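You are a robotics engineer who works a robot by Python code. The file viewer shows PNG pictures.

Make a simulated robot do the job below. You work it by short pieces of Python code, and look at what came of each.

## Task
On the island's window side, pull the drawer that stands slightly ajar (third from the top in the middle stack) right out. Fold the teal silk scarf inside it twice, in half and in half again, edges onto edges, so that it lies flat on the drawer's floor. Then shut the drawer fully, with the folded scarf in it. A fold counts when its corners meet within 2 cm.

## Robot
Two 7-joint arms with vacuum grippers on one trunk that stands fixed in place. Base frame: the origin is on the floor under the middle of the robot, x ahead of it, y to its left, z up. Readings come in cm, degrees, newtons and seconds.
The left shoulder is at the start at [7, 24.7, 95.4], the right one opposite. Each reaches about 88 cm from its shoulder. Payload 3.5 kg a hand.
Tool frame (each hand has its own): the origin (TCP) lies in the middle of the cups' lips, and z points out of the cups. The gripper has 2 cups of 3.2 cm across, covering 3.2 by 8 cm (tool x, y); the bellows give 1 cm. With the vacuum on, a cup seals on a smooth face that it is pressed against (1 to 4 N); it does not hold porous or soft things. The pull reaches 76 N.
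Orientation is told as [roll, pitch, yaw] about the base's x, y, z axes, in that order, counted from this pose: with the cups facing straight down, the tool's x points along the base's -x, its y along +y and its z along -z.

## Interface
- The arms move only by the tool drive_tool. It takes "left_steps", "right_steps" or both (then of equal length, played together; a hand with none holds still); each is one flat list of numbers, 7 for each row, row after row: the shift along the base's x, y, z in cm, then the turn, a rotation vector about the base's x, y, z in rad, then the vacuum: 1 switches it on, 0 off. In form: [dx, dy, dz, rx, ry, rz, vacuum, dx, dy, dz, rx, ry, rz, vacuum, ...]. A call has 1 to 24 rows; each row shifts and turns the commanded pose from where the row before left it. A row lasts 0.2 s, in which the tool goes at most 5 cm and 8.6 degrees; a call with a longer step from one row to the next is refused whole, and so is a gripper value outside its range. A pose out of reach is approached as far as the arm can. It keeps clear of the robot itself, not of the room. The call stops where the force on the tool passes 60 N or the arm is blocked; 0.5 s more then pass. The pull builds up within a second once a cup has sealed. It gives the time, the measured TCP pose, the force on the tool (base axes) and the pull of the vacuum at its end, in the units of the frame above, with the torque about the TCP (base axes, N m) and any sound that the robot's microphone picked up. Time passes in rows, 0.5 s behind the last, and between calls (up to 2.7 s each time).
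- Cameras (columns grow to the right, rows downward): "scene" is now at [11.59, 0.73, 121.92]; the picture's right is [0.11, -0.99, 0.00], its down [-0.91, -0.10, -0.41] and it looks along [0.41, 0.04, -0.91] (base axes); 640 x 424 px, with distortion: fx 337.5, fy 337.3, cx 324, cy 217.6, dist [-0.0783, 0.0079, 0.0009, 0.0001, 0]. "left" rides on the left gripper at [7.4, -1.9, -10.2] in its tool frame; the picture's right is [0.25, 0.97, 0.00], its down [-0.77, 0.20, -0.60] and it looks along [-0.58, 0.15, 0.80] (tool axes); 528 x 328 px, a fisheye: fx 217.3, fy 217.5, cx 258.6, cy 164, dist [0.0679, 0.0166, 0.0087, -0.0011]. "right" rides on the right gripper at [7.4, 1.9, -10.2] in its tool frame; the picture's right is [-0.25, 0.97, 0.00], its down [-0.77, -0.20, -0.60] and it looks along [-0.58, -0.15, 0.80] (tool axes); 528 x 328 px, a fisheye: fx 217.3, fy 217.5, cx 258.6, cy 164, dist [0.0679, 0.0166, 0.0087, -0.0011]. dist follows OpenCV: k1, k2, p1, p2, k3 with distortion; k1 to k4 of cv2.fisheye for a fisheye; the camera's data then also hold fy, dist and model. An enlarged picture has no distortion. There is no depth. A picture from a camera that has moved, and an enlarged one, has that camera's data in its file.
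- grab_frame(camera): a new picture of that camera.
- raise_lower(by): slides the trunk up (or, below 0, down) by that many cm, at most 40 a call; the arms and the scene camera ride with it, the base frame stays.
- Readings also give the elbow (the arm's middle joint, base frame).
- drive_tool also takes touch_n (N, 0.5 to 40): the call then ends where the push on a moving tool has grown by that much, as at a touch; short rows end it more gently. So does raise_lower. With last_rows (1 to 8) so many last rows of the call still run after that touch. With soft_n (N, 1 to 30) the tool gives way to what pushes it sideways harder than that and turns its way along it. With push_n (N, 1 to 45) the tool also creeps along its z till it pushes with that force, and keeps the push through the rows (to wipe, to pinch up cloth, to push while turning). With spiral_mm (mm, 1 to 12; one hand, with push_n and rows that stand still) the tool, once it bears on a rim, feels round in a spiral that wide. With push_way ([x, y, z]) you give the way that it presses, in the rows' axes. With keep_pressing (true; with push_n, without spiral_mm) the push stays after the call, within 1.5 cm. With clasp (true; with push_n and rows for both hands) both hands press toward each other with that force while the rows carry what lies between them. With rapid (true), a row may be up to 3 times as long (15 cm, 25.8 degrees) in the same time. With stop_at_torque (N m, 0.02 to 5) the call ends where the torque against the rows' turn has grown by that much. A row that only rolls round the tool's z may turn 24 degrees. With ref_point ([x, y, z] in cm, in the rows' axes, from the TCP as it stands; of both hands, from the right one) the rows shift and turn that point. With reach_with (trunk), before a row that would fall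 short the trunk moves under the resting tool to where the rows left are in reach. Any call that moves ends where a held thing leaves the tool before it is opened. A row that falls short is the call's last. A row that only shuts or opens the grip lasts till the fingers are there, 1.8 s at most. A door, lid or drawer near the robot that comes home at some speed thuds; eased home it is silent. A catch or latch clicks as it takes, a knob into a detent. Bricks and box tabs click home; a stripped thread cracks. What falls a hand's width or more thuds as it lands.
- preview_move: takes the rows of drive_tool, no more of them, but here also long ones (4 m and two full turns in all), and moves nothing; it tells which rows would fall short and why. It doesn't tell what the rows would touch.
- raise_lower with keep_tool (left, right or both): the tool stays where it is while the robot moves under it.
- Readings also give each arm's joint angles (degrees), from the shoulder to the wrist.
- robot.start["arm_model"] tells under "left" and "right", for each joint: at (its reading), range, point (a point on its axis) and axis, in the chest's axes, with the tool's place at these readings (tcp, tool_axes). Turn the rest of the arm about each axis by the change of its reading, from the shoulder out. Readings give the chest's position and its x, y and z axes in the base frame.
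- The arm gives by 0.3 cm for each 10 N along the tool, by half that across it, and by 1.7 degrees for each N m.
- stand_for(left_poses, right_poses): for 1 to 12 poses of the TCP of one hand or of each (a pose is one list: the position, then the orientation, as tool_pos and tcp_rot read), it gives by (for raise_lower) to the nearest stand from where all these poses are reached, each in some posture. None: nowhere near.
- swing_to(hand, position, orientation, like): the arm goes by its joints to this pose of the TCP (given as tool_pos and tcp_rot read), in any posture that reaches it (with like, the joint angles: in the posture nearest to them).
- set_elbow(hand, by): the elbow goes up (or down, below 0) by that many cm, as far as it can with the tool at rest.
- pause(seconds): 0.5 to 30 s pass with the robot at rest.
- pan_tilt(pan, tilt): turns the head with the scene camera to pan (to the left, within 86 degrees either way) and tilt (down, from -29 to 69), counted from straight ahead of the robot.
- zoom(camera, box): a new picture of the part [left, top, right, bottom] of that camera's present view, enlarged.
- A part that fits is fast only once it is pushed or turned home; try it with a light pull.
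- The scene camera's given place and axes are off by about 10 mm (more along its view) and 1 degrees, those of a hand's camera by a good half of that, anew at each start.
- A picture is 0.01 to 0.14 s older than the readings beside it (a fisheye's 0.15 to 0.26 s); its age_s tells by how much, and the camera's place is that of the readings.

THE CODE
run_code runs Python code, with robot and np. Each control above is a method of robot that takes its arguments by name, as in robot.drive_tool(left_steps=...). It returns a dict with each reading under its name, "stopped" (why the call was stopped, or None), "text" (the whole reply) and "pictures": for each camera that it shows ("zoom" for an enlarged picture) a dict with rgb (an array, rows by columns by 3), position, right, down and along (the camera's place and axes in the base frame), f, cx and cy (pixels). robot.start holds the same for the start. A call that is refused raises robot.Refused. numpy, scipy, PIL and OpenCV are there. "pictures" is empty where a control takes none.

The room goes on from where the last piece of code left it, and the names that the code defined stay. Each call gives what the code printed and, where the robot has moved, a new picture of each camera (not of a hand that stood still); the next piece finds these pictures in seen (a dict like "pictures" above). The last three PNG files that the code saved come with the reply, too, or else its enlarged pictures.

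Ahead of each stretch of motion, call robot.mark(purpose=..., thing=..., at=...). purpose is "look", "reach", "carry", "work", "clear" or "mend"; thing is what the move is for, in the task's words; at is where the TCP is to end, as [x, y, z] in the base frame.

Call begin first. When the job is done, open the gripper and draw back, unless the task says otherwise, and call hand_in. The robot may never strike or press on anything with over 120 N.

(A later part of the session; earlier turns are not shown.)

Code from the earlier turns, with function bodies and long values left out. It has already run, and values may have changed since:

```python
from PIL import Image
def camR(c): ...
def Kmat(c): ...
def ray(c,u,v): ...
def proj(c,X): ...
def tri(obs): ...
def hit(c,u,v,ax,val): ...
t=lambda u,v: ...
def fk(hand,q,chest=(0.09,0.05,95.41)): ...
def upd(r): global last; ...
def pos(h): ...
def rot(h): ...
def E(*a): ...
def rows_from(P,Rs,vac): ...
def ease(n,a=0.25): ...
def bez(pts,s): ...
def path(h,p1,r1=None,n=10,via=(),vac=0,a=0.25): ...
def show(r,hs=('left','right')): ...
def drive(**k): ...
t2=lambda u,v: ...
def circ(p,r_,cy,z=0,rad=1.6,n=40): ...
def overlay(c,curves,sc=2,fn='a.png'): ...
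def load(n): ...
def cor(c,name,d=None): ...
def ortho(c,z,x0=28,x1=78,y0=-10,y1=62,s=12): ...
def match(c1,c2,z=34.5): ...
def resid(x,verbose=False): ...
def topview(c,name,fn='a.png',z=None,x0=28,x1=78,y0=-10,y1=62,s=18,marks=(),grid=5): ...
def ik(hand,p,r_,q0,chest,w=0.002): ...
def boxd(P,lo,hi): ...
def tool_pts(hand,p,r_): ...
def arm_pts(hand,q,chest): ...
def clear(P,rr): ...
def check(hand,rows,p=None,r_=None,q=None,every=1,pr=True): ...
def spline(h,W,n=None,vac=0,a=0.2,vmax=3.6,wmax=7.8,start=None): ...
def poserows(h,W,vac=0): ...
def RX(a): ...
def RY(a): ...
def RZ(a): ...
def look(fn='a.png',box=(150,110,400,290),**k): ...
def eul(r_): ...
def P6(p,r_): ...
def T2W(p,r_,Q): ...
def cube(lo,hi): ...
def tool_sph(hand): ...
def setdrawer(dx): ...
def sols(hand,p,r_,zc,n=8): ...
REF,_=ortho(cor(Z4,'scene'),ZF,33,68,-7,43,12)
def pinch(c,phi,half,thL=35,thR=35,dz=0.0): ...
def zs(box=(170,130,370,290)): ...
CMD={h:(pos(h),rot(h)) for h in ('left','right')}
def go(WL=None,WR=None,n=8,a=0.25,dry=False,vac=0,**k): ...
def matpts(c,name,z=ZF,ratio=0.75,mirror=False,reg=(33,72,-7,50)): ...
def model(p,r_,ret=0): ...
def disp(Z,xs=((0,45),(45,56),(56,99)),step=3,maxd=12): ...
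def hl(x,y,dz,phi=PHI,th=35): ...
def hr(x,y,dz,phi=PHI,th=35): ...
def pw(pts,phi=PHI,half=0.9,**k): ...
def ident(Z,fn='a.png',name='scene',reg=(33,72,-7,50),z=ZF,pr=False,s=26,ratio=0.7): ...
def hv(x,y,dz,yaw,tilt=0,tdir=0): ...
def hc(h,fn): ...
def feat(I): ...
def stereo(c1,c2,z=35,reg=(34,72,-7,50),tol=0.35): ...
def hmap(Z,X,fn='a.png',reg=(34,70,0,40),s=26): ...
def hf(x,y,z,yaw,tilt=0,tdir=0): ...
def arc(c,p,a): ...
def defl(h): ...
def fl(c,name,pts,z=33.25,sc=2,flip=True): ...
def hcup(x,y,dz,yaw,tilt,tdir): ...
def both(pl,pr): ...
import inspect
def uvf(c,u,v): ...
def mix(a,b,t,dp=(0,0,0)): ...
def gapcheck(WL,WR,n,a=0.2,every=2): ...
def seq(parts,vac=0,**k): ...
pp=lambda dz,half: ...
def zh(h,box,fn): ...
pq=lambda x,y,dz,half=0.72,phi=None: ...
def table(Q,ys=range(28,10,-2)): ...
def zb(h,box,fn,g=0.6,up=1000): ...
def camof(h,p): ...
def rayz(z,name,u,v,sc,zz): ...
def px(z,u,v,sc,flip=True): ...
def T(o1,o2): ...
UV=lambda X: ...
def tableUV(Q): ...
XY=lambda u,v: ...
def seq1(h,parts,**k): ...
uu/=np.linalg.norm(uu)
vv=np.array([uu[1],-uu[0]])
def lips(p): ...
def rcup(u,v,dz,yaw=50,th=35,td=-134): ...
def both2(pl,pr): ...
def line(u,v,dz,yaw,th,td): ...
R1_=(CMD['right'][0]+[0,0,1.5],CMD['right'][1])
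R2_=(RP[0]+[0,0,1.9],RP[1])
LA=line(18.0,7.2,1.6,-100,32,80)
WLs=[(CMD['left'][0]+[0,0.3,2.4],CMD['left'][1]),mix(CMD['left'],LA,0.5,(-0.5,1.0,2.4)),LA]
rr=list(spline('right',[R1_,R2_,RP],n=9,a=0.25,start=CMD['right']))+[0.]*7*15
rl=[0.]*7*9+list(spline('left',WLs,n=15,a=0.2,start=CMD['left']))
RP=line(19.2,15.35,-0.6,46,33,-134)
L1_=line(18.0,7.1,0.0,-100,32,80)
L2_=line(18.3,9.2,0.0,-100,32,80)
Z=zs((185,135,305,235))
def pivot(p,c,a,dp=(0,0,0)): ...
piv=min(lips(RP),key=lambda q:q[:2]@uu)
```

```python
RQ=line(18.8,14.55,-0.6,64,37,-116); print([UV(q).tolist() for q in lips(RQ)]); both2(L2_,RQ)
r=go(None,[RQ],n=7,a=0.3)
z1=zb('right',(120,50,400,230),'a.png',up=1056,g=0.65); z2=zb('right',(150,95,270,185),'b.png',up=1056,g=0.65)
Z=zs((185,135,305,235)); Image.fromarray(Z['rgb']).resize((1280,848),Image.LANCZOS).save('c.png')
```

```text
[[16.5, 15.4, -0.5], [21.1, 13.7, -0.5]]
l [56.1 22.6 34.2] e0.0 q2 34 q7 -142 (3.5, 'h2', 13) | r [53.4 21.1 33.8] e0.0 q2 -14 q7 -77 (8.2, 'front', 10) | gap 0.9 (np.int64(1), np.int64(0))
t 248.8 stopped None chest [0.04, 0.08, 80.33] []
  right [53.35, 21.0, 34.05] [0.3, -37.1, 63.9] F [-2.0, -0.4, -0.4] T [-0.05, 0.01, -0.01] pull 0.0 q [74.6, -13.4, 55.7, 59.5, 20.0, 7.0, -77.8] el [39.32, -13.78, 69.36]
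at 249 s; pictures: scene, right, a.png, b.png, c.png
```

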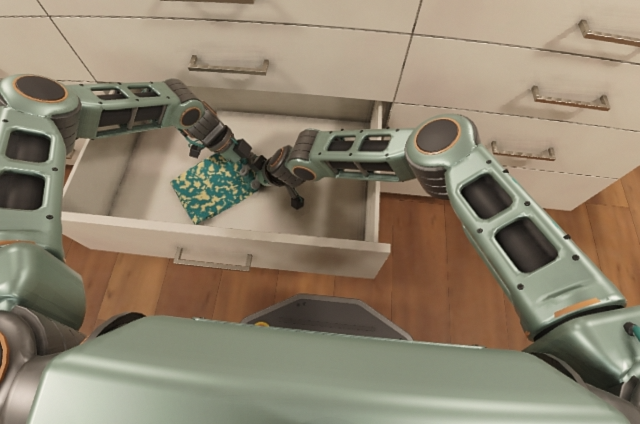

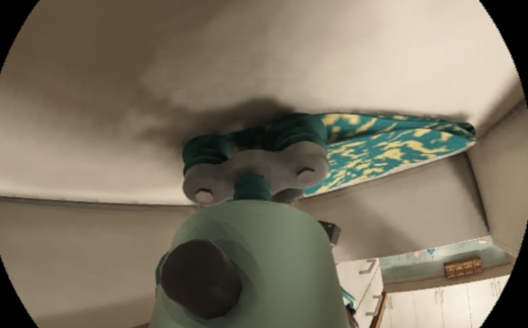

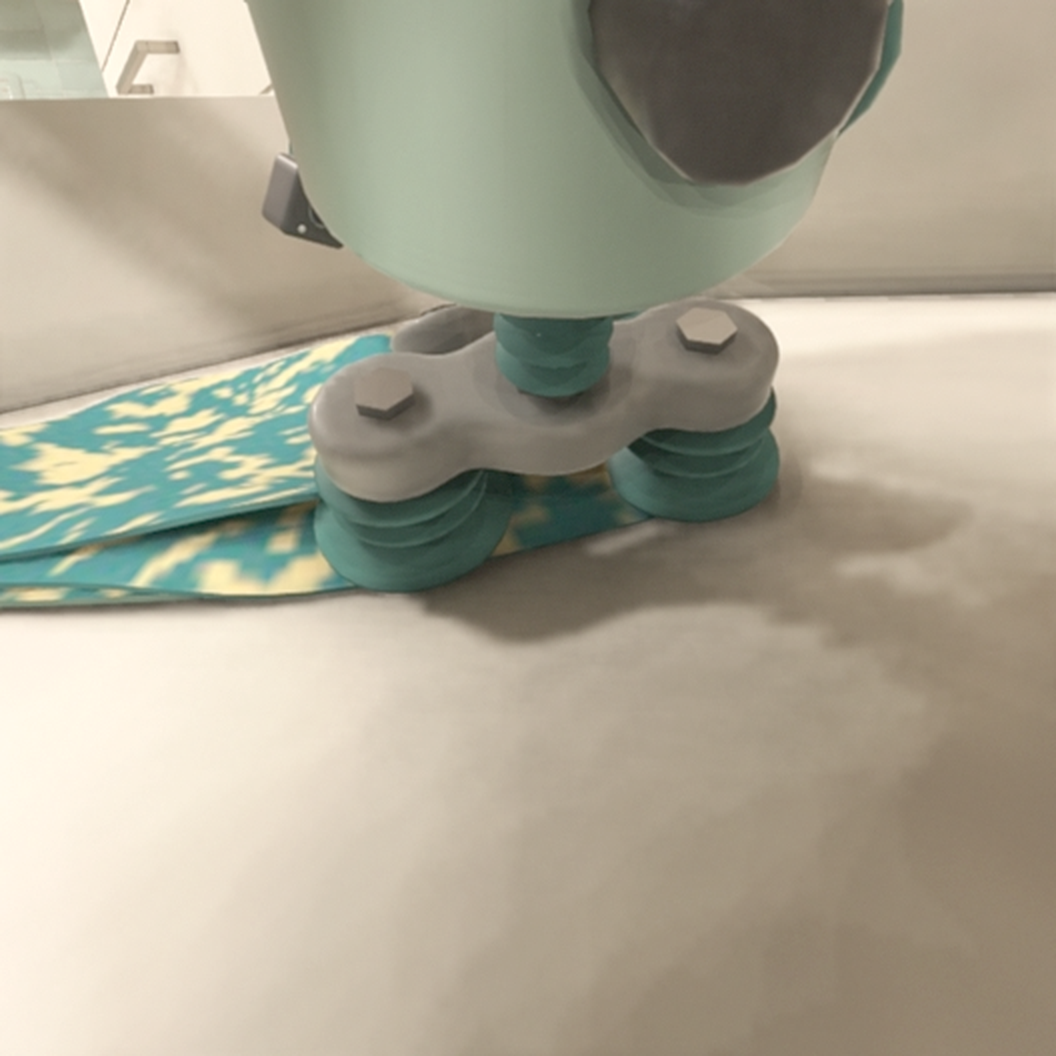

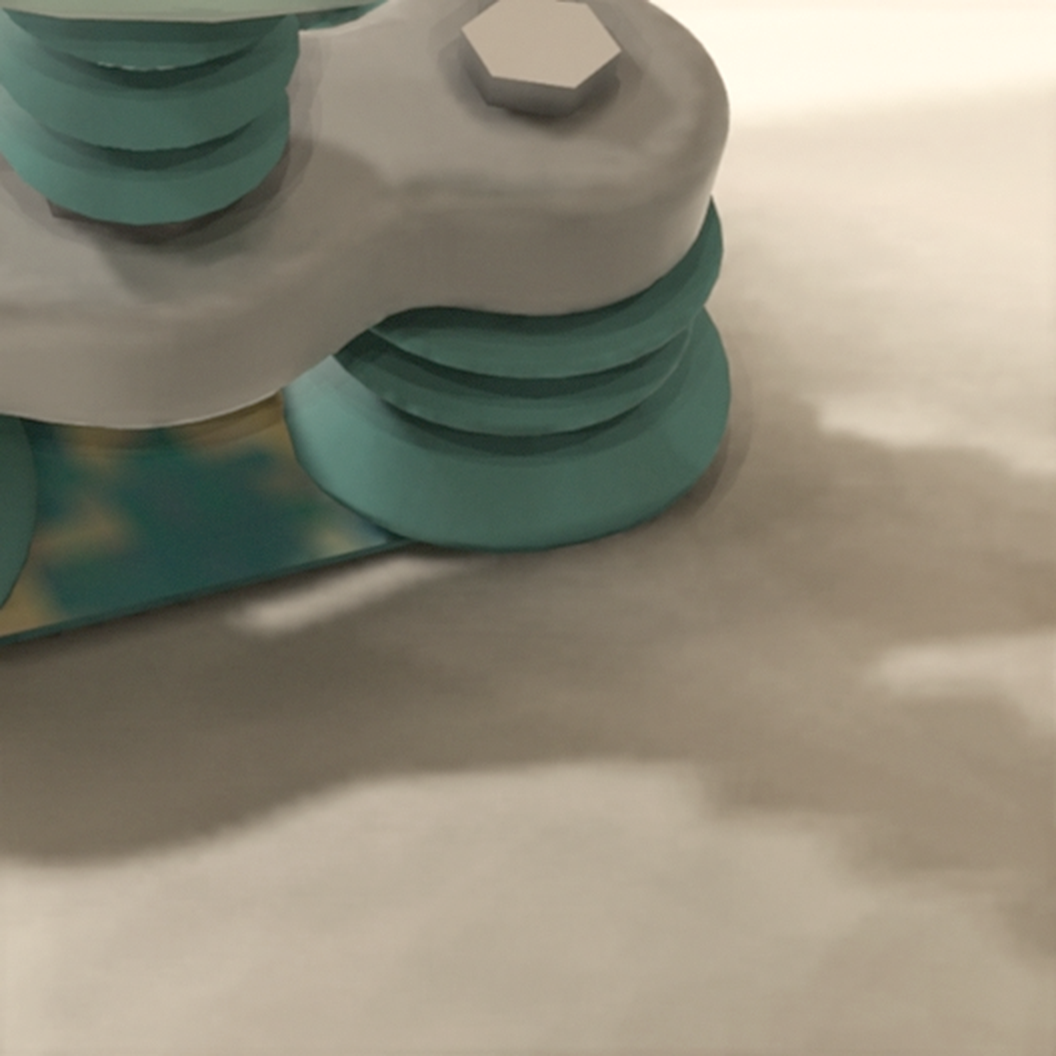

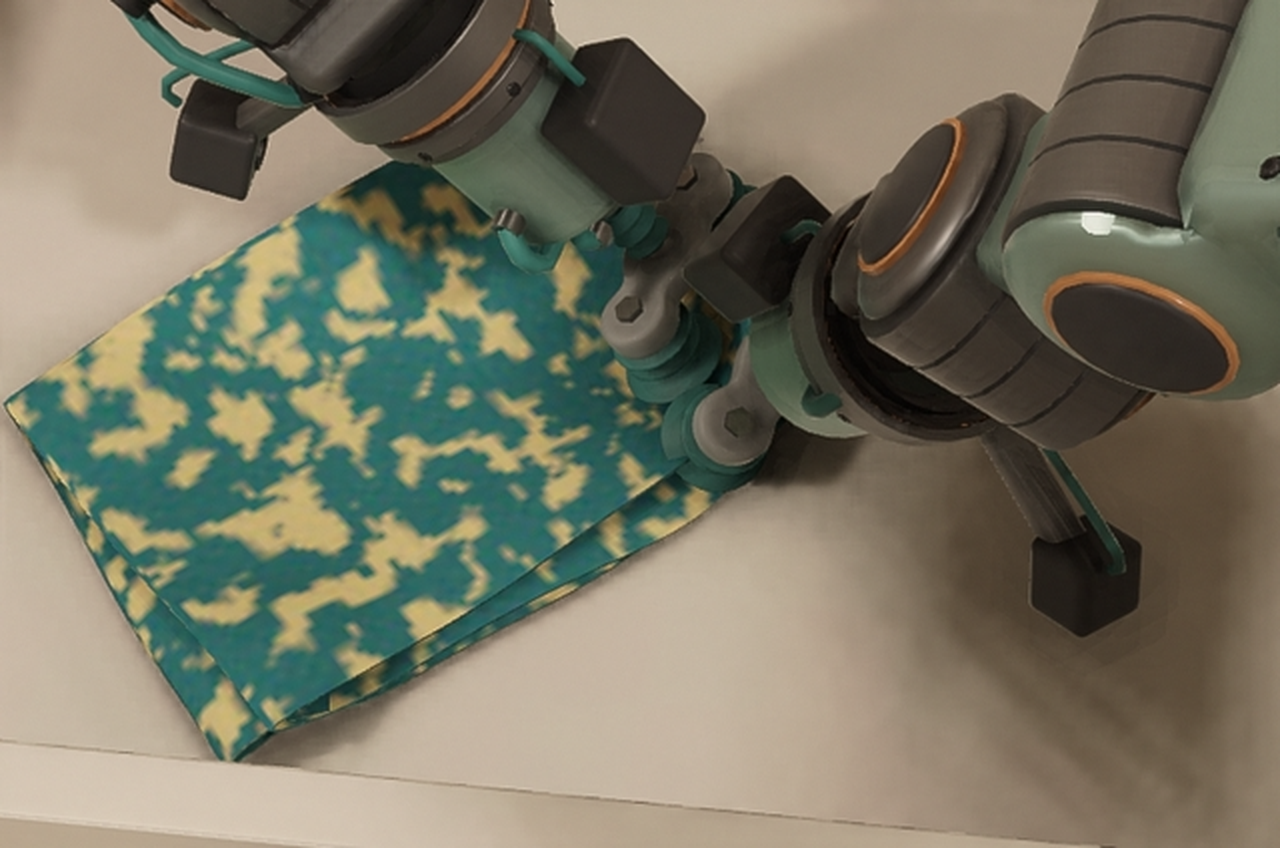

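```python
Rv=hv(62.5,13.3,0.6,70,38,-110)
WRs=[(RQ[0]+np.r_[0.5*vv,1.6],RQ[1]),hv(55.5,16.5,2.6,66,37,-114),Rv]
gapcheck([L2_],WRs,12,every=3)
robot.mark(purpose='look',thing='teal silk scarf (its four corners)',at=list(Rv[0]))
r=go(None,WRs,n=12,a=0.25)
fR=hc('right','c.png'); z1=zb('right',(320,80,480,190),'a.png',up=1056,g=0.6); z2=zb('right',(335,90,415,165),'b.png',up=1056,g=0.55)
```

```text
3 [56.1 22.6 34.2] [53.2 20.1 35.9] gap 1.9 (3.4, 'h2', 13) (9.1, 'front', 9) err 0.0 0.0
6 [56.1 22.6 34.2] [55.9 16.2 37. ] gap 4.9 (3.4, 'h2', 13) (7.7, 'wallR', 14) err 0.0 0.0
9 [56.1 22.6 34.2] [59.6 14.  36.2] gap 6.1 (3.4, 'h2', 13) (5.3, 'wallR', 15) err 0.0 0.0
12 [56.1 22.6 34.2] [62.5 13.3 35. ] gap 6.8 (3.4, 'h2', 13) (3.7, 'cab', 17) err 0.0 0.0
every row is in reach
t 251.5 stopped None chest [0.04, 0.09, 80.34] []
  right [62.52, 13.24, 34.99] [0.4, -38.2, 69.5] F [0.0, 0.5, -0.9] T [-0.03, 0.01, 0.03] pull 0.0 q [76.6, -8.0, 50.8, 47.6, 13.4, -13.6, -85.4] el [40.65, -17.26, 70.38]
at 252 s; pictures: scene, right, c.png, a.png, b.png
```

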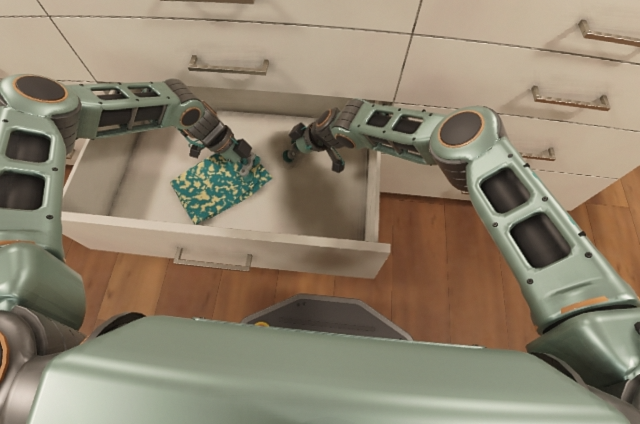

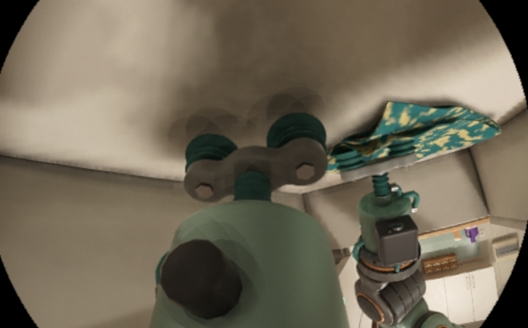

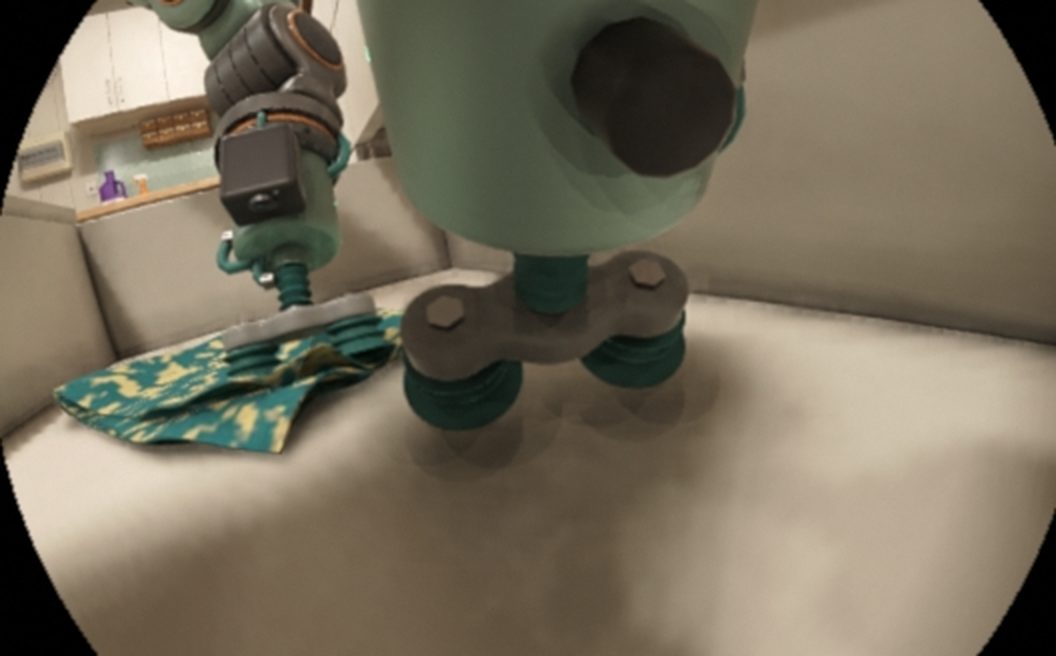

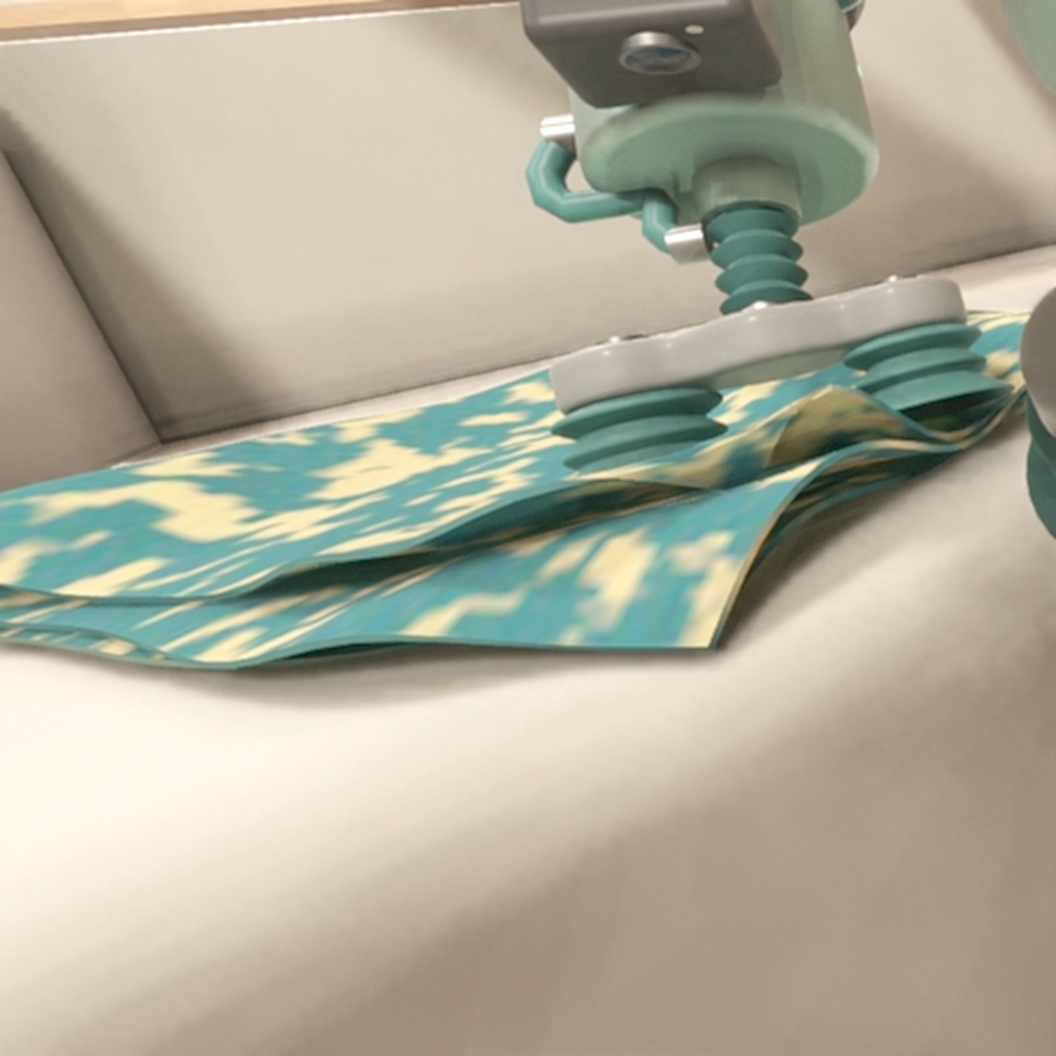

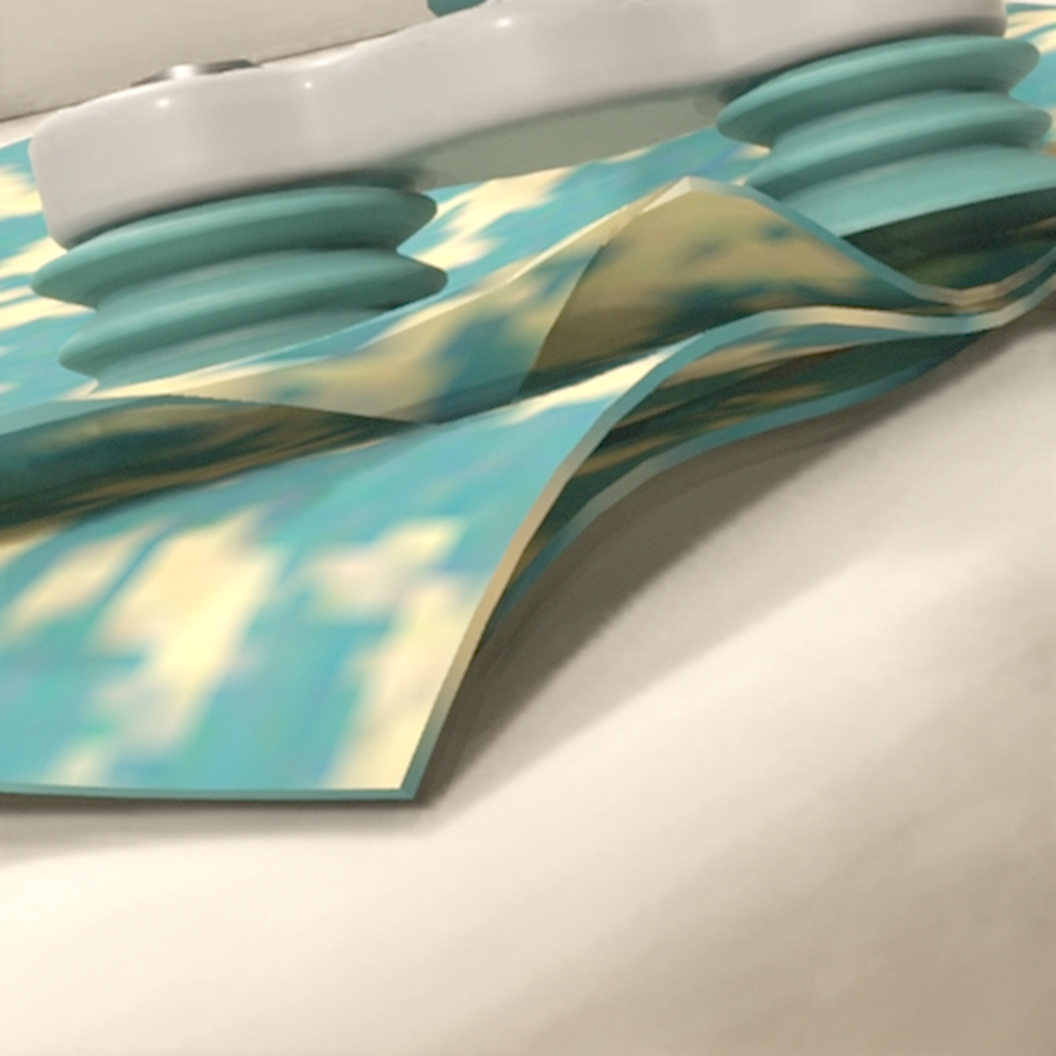

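```python
Z=zs((215,145,290,205)); Image.fromarray(Z['rgb']).resize((1280,848),Image.LANCZOS).save('c.png')
cS=cor(Z,'scene'); c2=cor(z2,'right')
print('BR',[UV(rayz(z2,'right',412,798,2,zz)).tolist() for zz in (33.3,33.45)])
for p in ((490,620),(540,555),(620,485),(750,425),(900,375)):
    print('TL',p,[UV(rayz(z2,'right',*p,2,zz)).tolist() for zz in (33.4,33.8,34.2,34.6)])
```

```text
BR [[21.7, 14.7, 0.0], [22.0, 14.9, 0.2]]
TL (490, 620) [[20.3, 12.8, 0.1], [21.2, 13.5, 0.5], [22.2, 14.2, 0.9], [23.1, 14.9, 1.3]]
TL (540, 555) [[19.8, 11.9, 0.1], [20.8, 12.7, 0.5], [21.7, 13.4, 0.9], [22.7, 14.2, 1.3]]
TL (620, 485) [[19.5, 10.8, 0.1], [20.4, 11.6, 0.5], [21.4, 12.4, 0.9], [22.4, 13.3, 1.3]]
TL (750, 425) [[19.8, 9.8, 0.1], [20.8, 10.7, 0.5], [21.7, 11.5, 0.9], [22.7, 12.4, 1.3]]
TL (900, 375) [[20.6, 8.9, 0.1], [21.5, 9.8, 0.5], [22.4, 10.8, 0.9], [23.3, 11.7, 1.3]]
at 252 s; pictures: c.png
```

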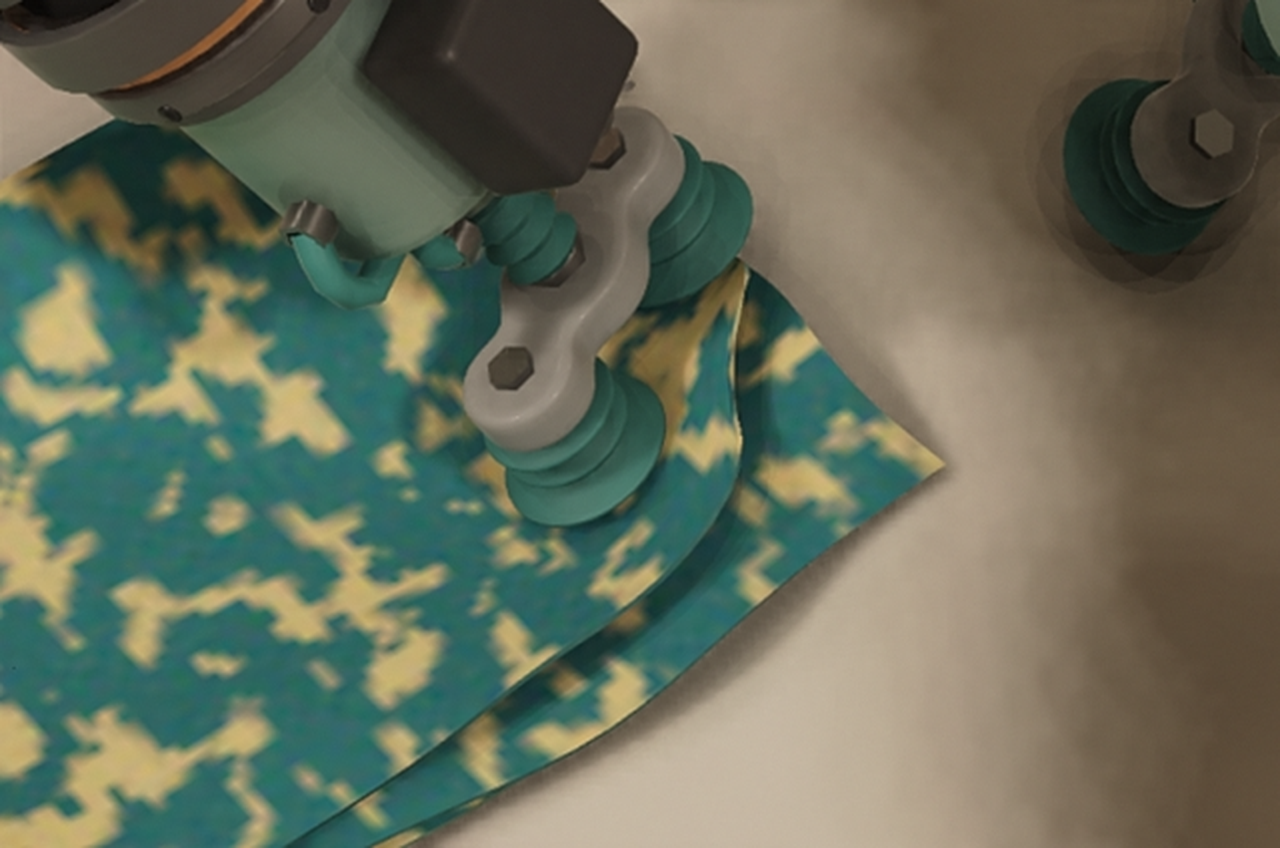

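```python
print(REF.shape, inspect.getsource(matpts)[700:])
im=Image.fromarray(REF).resize((REF.shape[1]*2,REF.shape[0]*2),Image.LANCZOS); im.save('a.png')
z3=zb('right',(345,105,395,150),'b.png',up=1056,g=0.45)
```

```text
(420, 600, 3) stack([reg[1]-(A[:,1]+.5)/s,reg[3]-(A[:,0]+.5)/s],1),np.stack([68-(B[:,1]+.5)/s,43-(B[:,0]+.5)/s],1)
at 252 s; pictures: a.png, b.png
```

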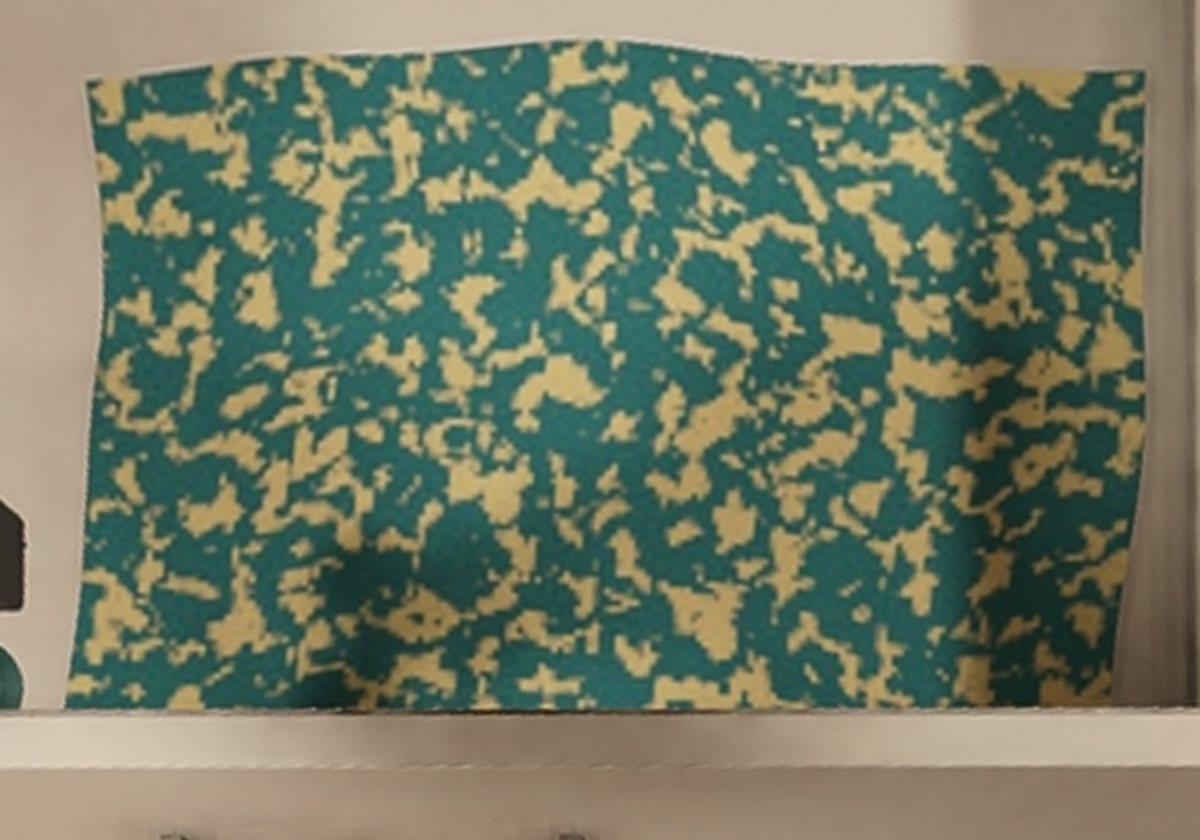

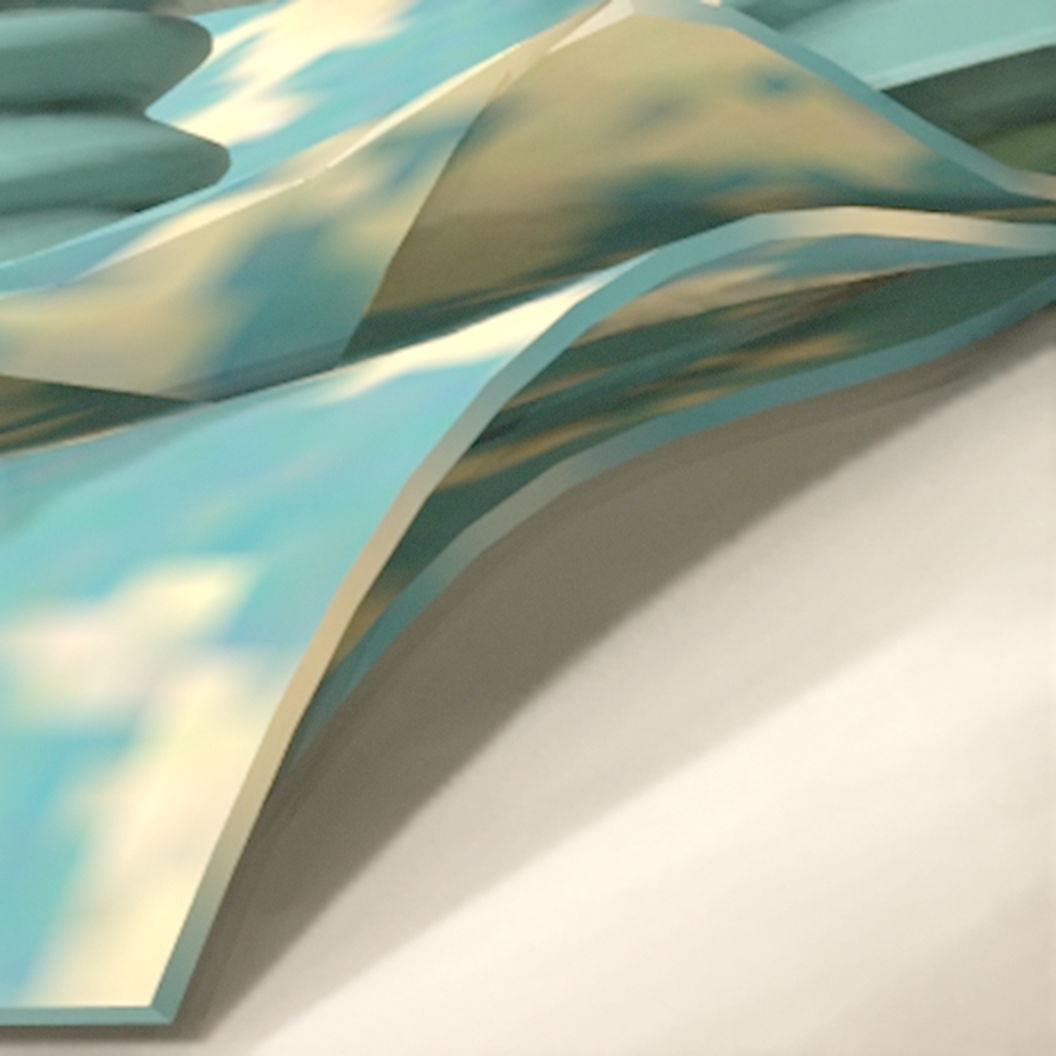

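```python
robot.mark(purpose='mend',thing='teal silk scarf (curled top corner)',at=list(line(17.6,7.6,1.2,-100,32,80)[0]))
r=go([line(18.1,8.6,0.35,-100,32,80),line(17.6,7.4,1.2,-100,32,80)],None,n=6,a=0.3)
z2=zb('right',(330,85,430,175),'b.png',up=1056,g=0.55); fL=hc('left','a.png')
Z=zs((185,135,305,235)); Image.fromarray(Z['rgb']).resize((1280,848),Image.LANCZOS).save('c.png')
```

```text
t 253.1 stopped None chest [0.05, 0.09, 80.33] []
  left [56.62, 24.33, 35.56] [-0.3, -31.9, -99.6] F [-0.1, -0.1, 0.1] T [0.0, -0.01, -0.01] pull 0.0 q [83.3, 34.8, 53.2, 68.9, 31.5, -35.4, -143.7] el [37.31, 43.24, 74.45]
at 253 s; pictures: scene, left, b.png, a.png, c.png
```

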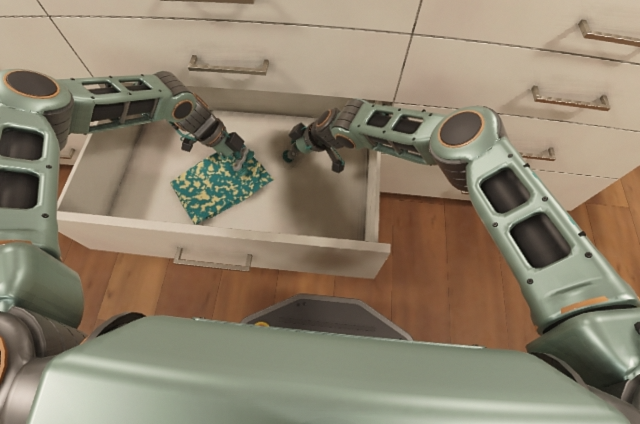

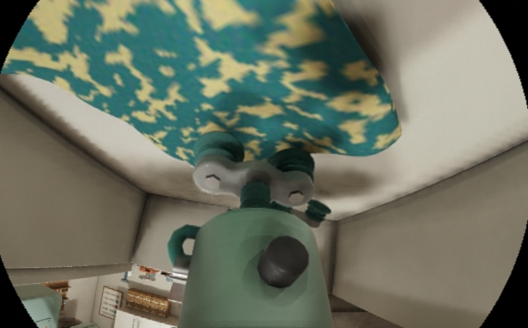

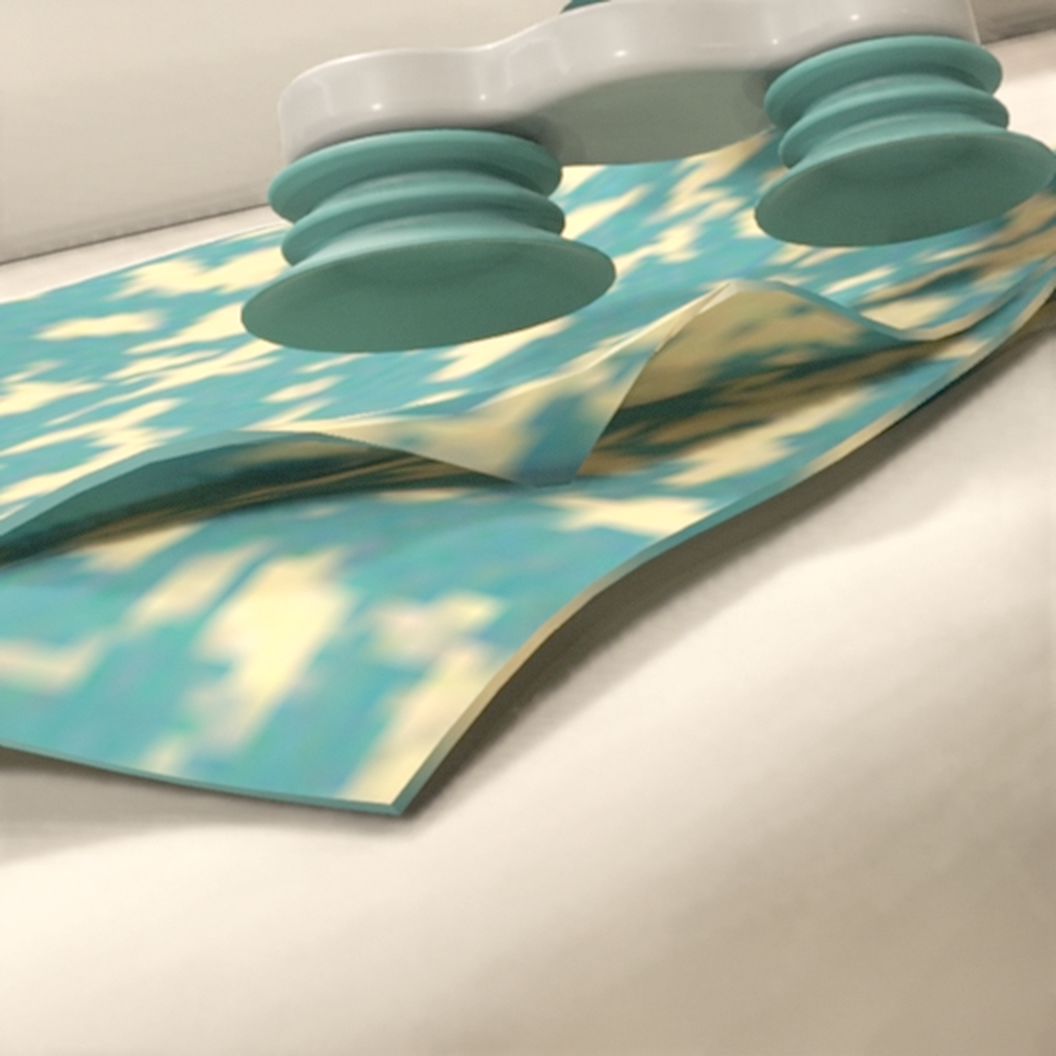

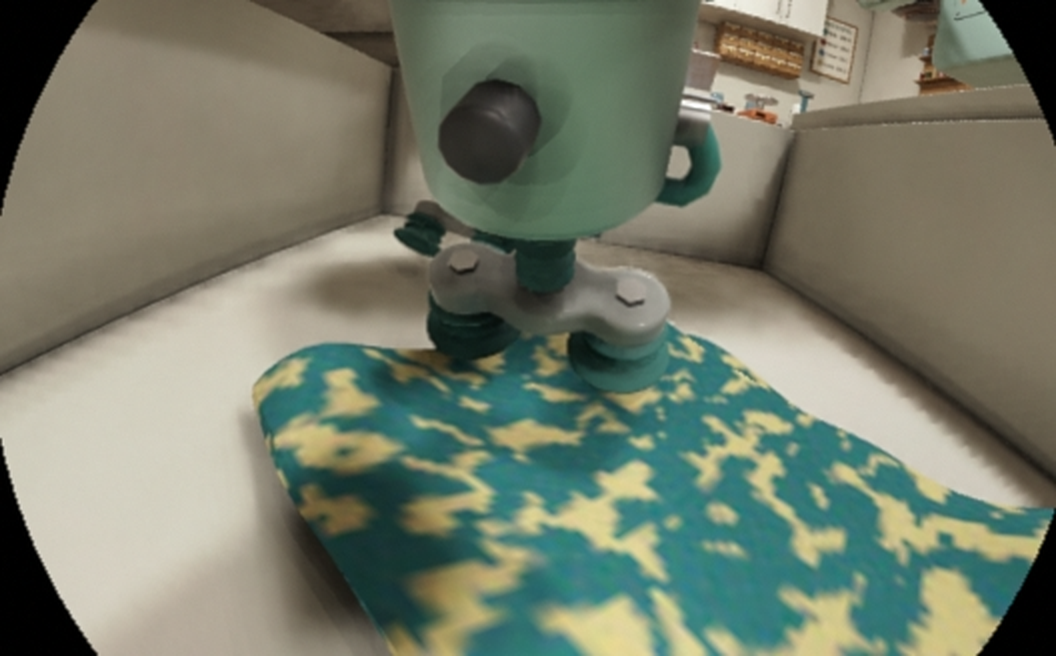

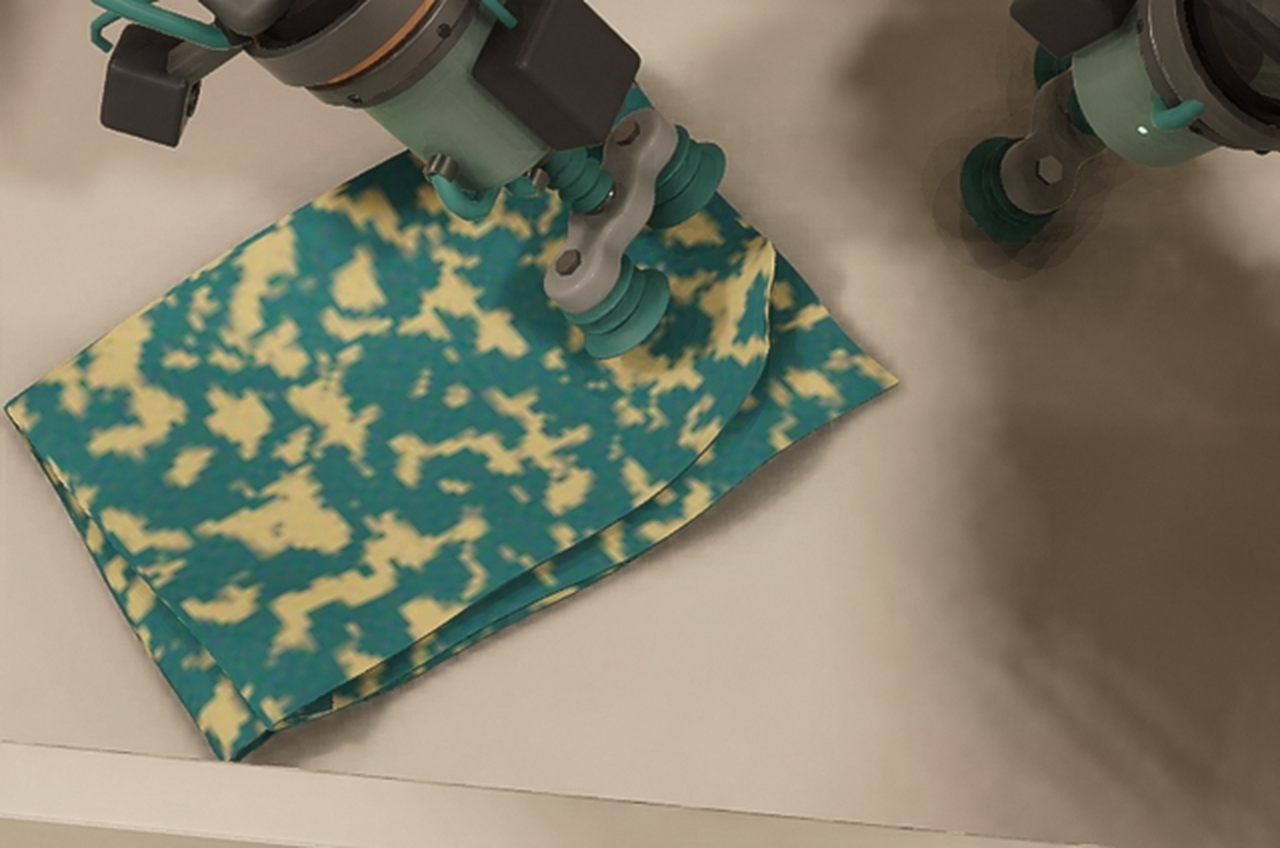

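```python
cS=cor(Z,'scene'); c2=cor(z2,'right')
for nm,a,b in (('BR',(c2,*px(z2,398,812,2)),(899,382)),('peak far',(c2,*px(z2,735,283,2)),(772,242)),('peak hem',(c2,*px(z2,300,432,2)),(765,365))):
    X,e=T(a,(cS,*px(Z,*b,2,False))); print(nm,X.round(1),UV(X),round(e,2))
for zz in (33.7,34.0,34.3): X=rayz(z2,'right',555,487,2,zz); print('tip',X.round(1),UV(X))
print([q.round(1) for q in lips(CMD['left'])])
```

```text
BR [54.  16.8 33.5] [21.9 15.8  0.2] 0.08
peak far [57.1 20.9 35.7] [21.1 10.8  2.4] 0.03
peak hem [53.4 20.6 35.3] [18.7 13.7  2. ] 0.29
tip [54.9 22.9 33.7] [18.2 11.   0.4]
tip [55.1 21.8 34. ] [19.  11.6  0.7]
tip [55.2 20.7 34.3] [19.8 12.3  1. ]
[array([59.5, 25.3, 34.6]), array([54.8, 26.1, 34.6])]
at 253 s; pictures: none, as the robot has not moved
```

```python
def lcup(x,y,dz,yaw=-92,th=28,k=None):
    """left pose with the lowest lip point of the cup nearer to the robot at (x,y)"""
    p=hv(0,0,dz,yaw,th,yaw+180); l=min(lips(p),key=lambda q:q[0]); return (p[0]+[x-l[0],y-l[1],0],p[1])
WA=[lcup(55.0,24.0,2.9,-96,30),lcup(55.2,20.9,3.1),lcup(55.2,20.3,2.3)]
WB=[lcup(55.2,20.9,1.7),lcup(55.2,22.2,1.15),lcup(55.1,23.3,0.6)]
gapcheck(WA+WB,[CMD['right']],16,every=2)
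```

```text
2 [57.  24.1 35.9] [62.5 13.3 35. ] gap 8.1 (2.4, 'h2', 14) (3.7, 'cab', 17) err 0.0 0.0
4 [57.2 23.  36.9] [62.5 13.3 35. ] gap 7.3 (2.1, 'h2', 15) (3.7, 'cab', 17) err 0.0 0.0
6 [57.4 21.5 37.2] [62.5 13.3 35. ] gap 6.0 (2.1, 'h2', 15) (3.7, 'cab', 17) err 0.0 0.0
8 [57.5 19.9 37.2] [62.5 13.3 35. ] gap 4.5 (2.2, 'h2', 15) (3.7, 'cab', 17) err 0.0 0.0
10 [57.5 18.8 36.4] [62.5 13.3 35. ] gap 3.3 (2.4, 'h2', 14) (3.7, 'cab', 17) err 0.0 0.0
12 [57.5 20.1 35.5] [62.5 13.3 35. ] gap 4.4 (2.7, 'h2', 14) (3.7, 'cab', 17) err 0.0 0.0
14 [57.5 21.4 35. ] [62.5 13.3 35. ] gap 5.6 (2.9, 'h2', 14) (3.7, 'cab', 17) err 0.0 0.0
16 [57.4 21.8 34.8] [62.5 13.3 35. ] gap 6.1 (3.1, 'h2', 13) (3.7, 'cab', 17) err 0.0 0.0
every row is in reach
at 253 s; pictures: scene
```

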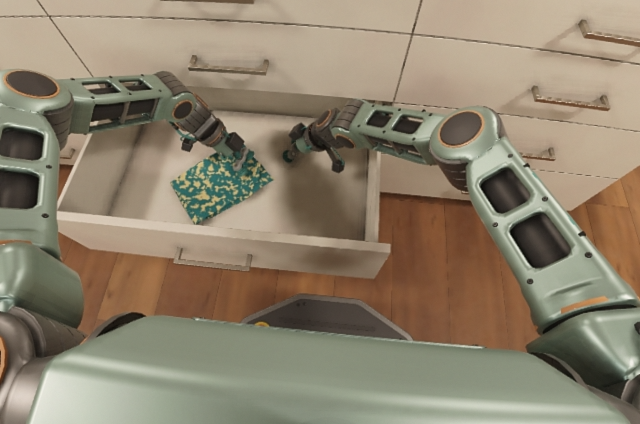

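```python
r=seq1('left',[(WA,7),(WB,7)])
z2=zb('right',(330,85,430,175),'b.png',up=1056,g=0.55); fL=hc('left','a.png')
Z=zs((185,135,305,235)); Image.fromarray(Z['rgb']).resize((1280,848),Image.LANCZOS).save('c.png')
```

```text
t 256.2 stopped None chest [0.06, 0.09, 80.33] []
  left [57.25, 21.62, 34.7] [-0.1, -28.4, -92.0] F [0.3, 0.1, 0.9] T [0.02, 0.03, 0.01] pull 0.0 q [82.8, 33.4, 54.5, 72.8, 30.3, -25.7, -133.5] el [37.99, 42.2, 74.68]
at 256 s; pictures: scene, left, b.png, a.png, c.png
```

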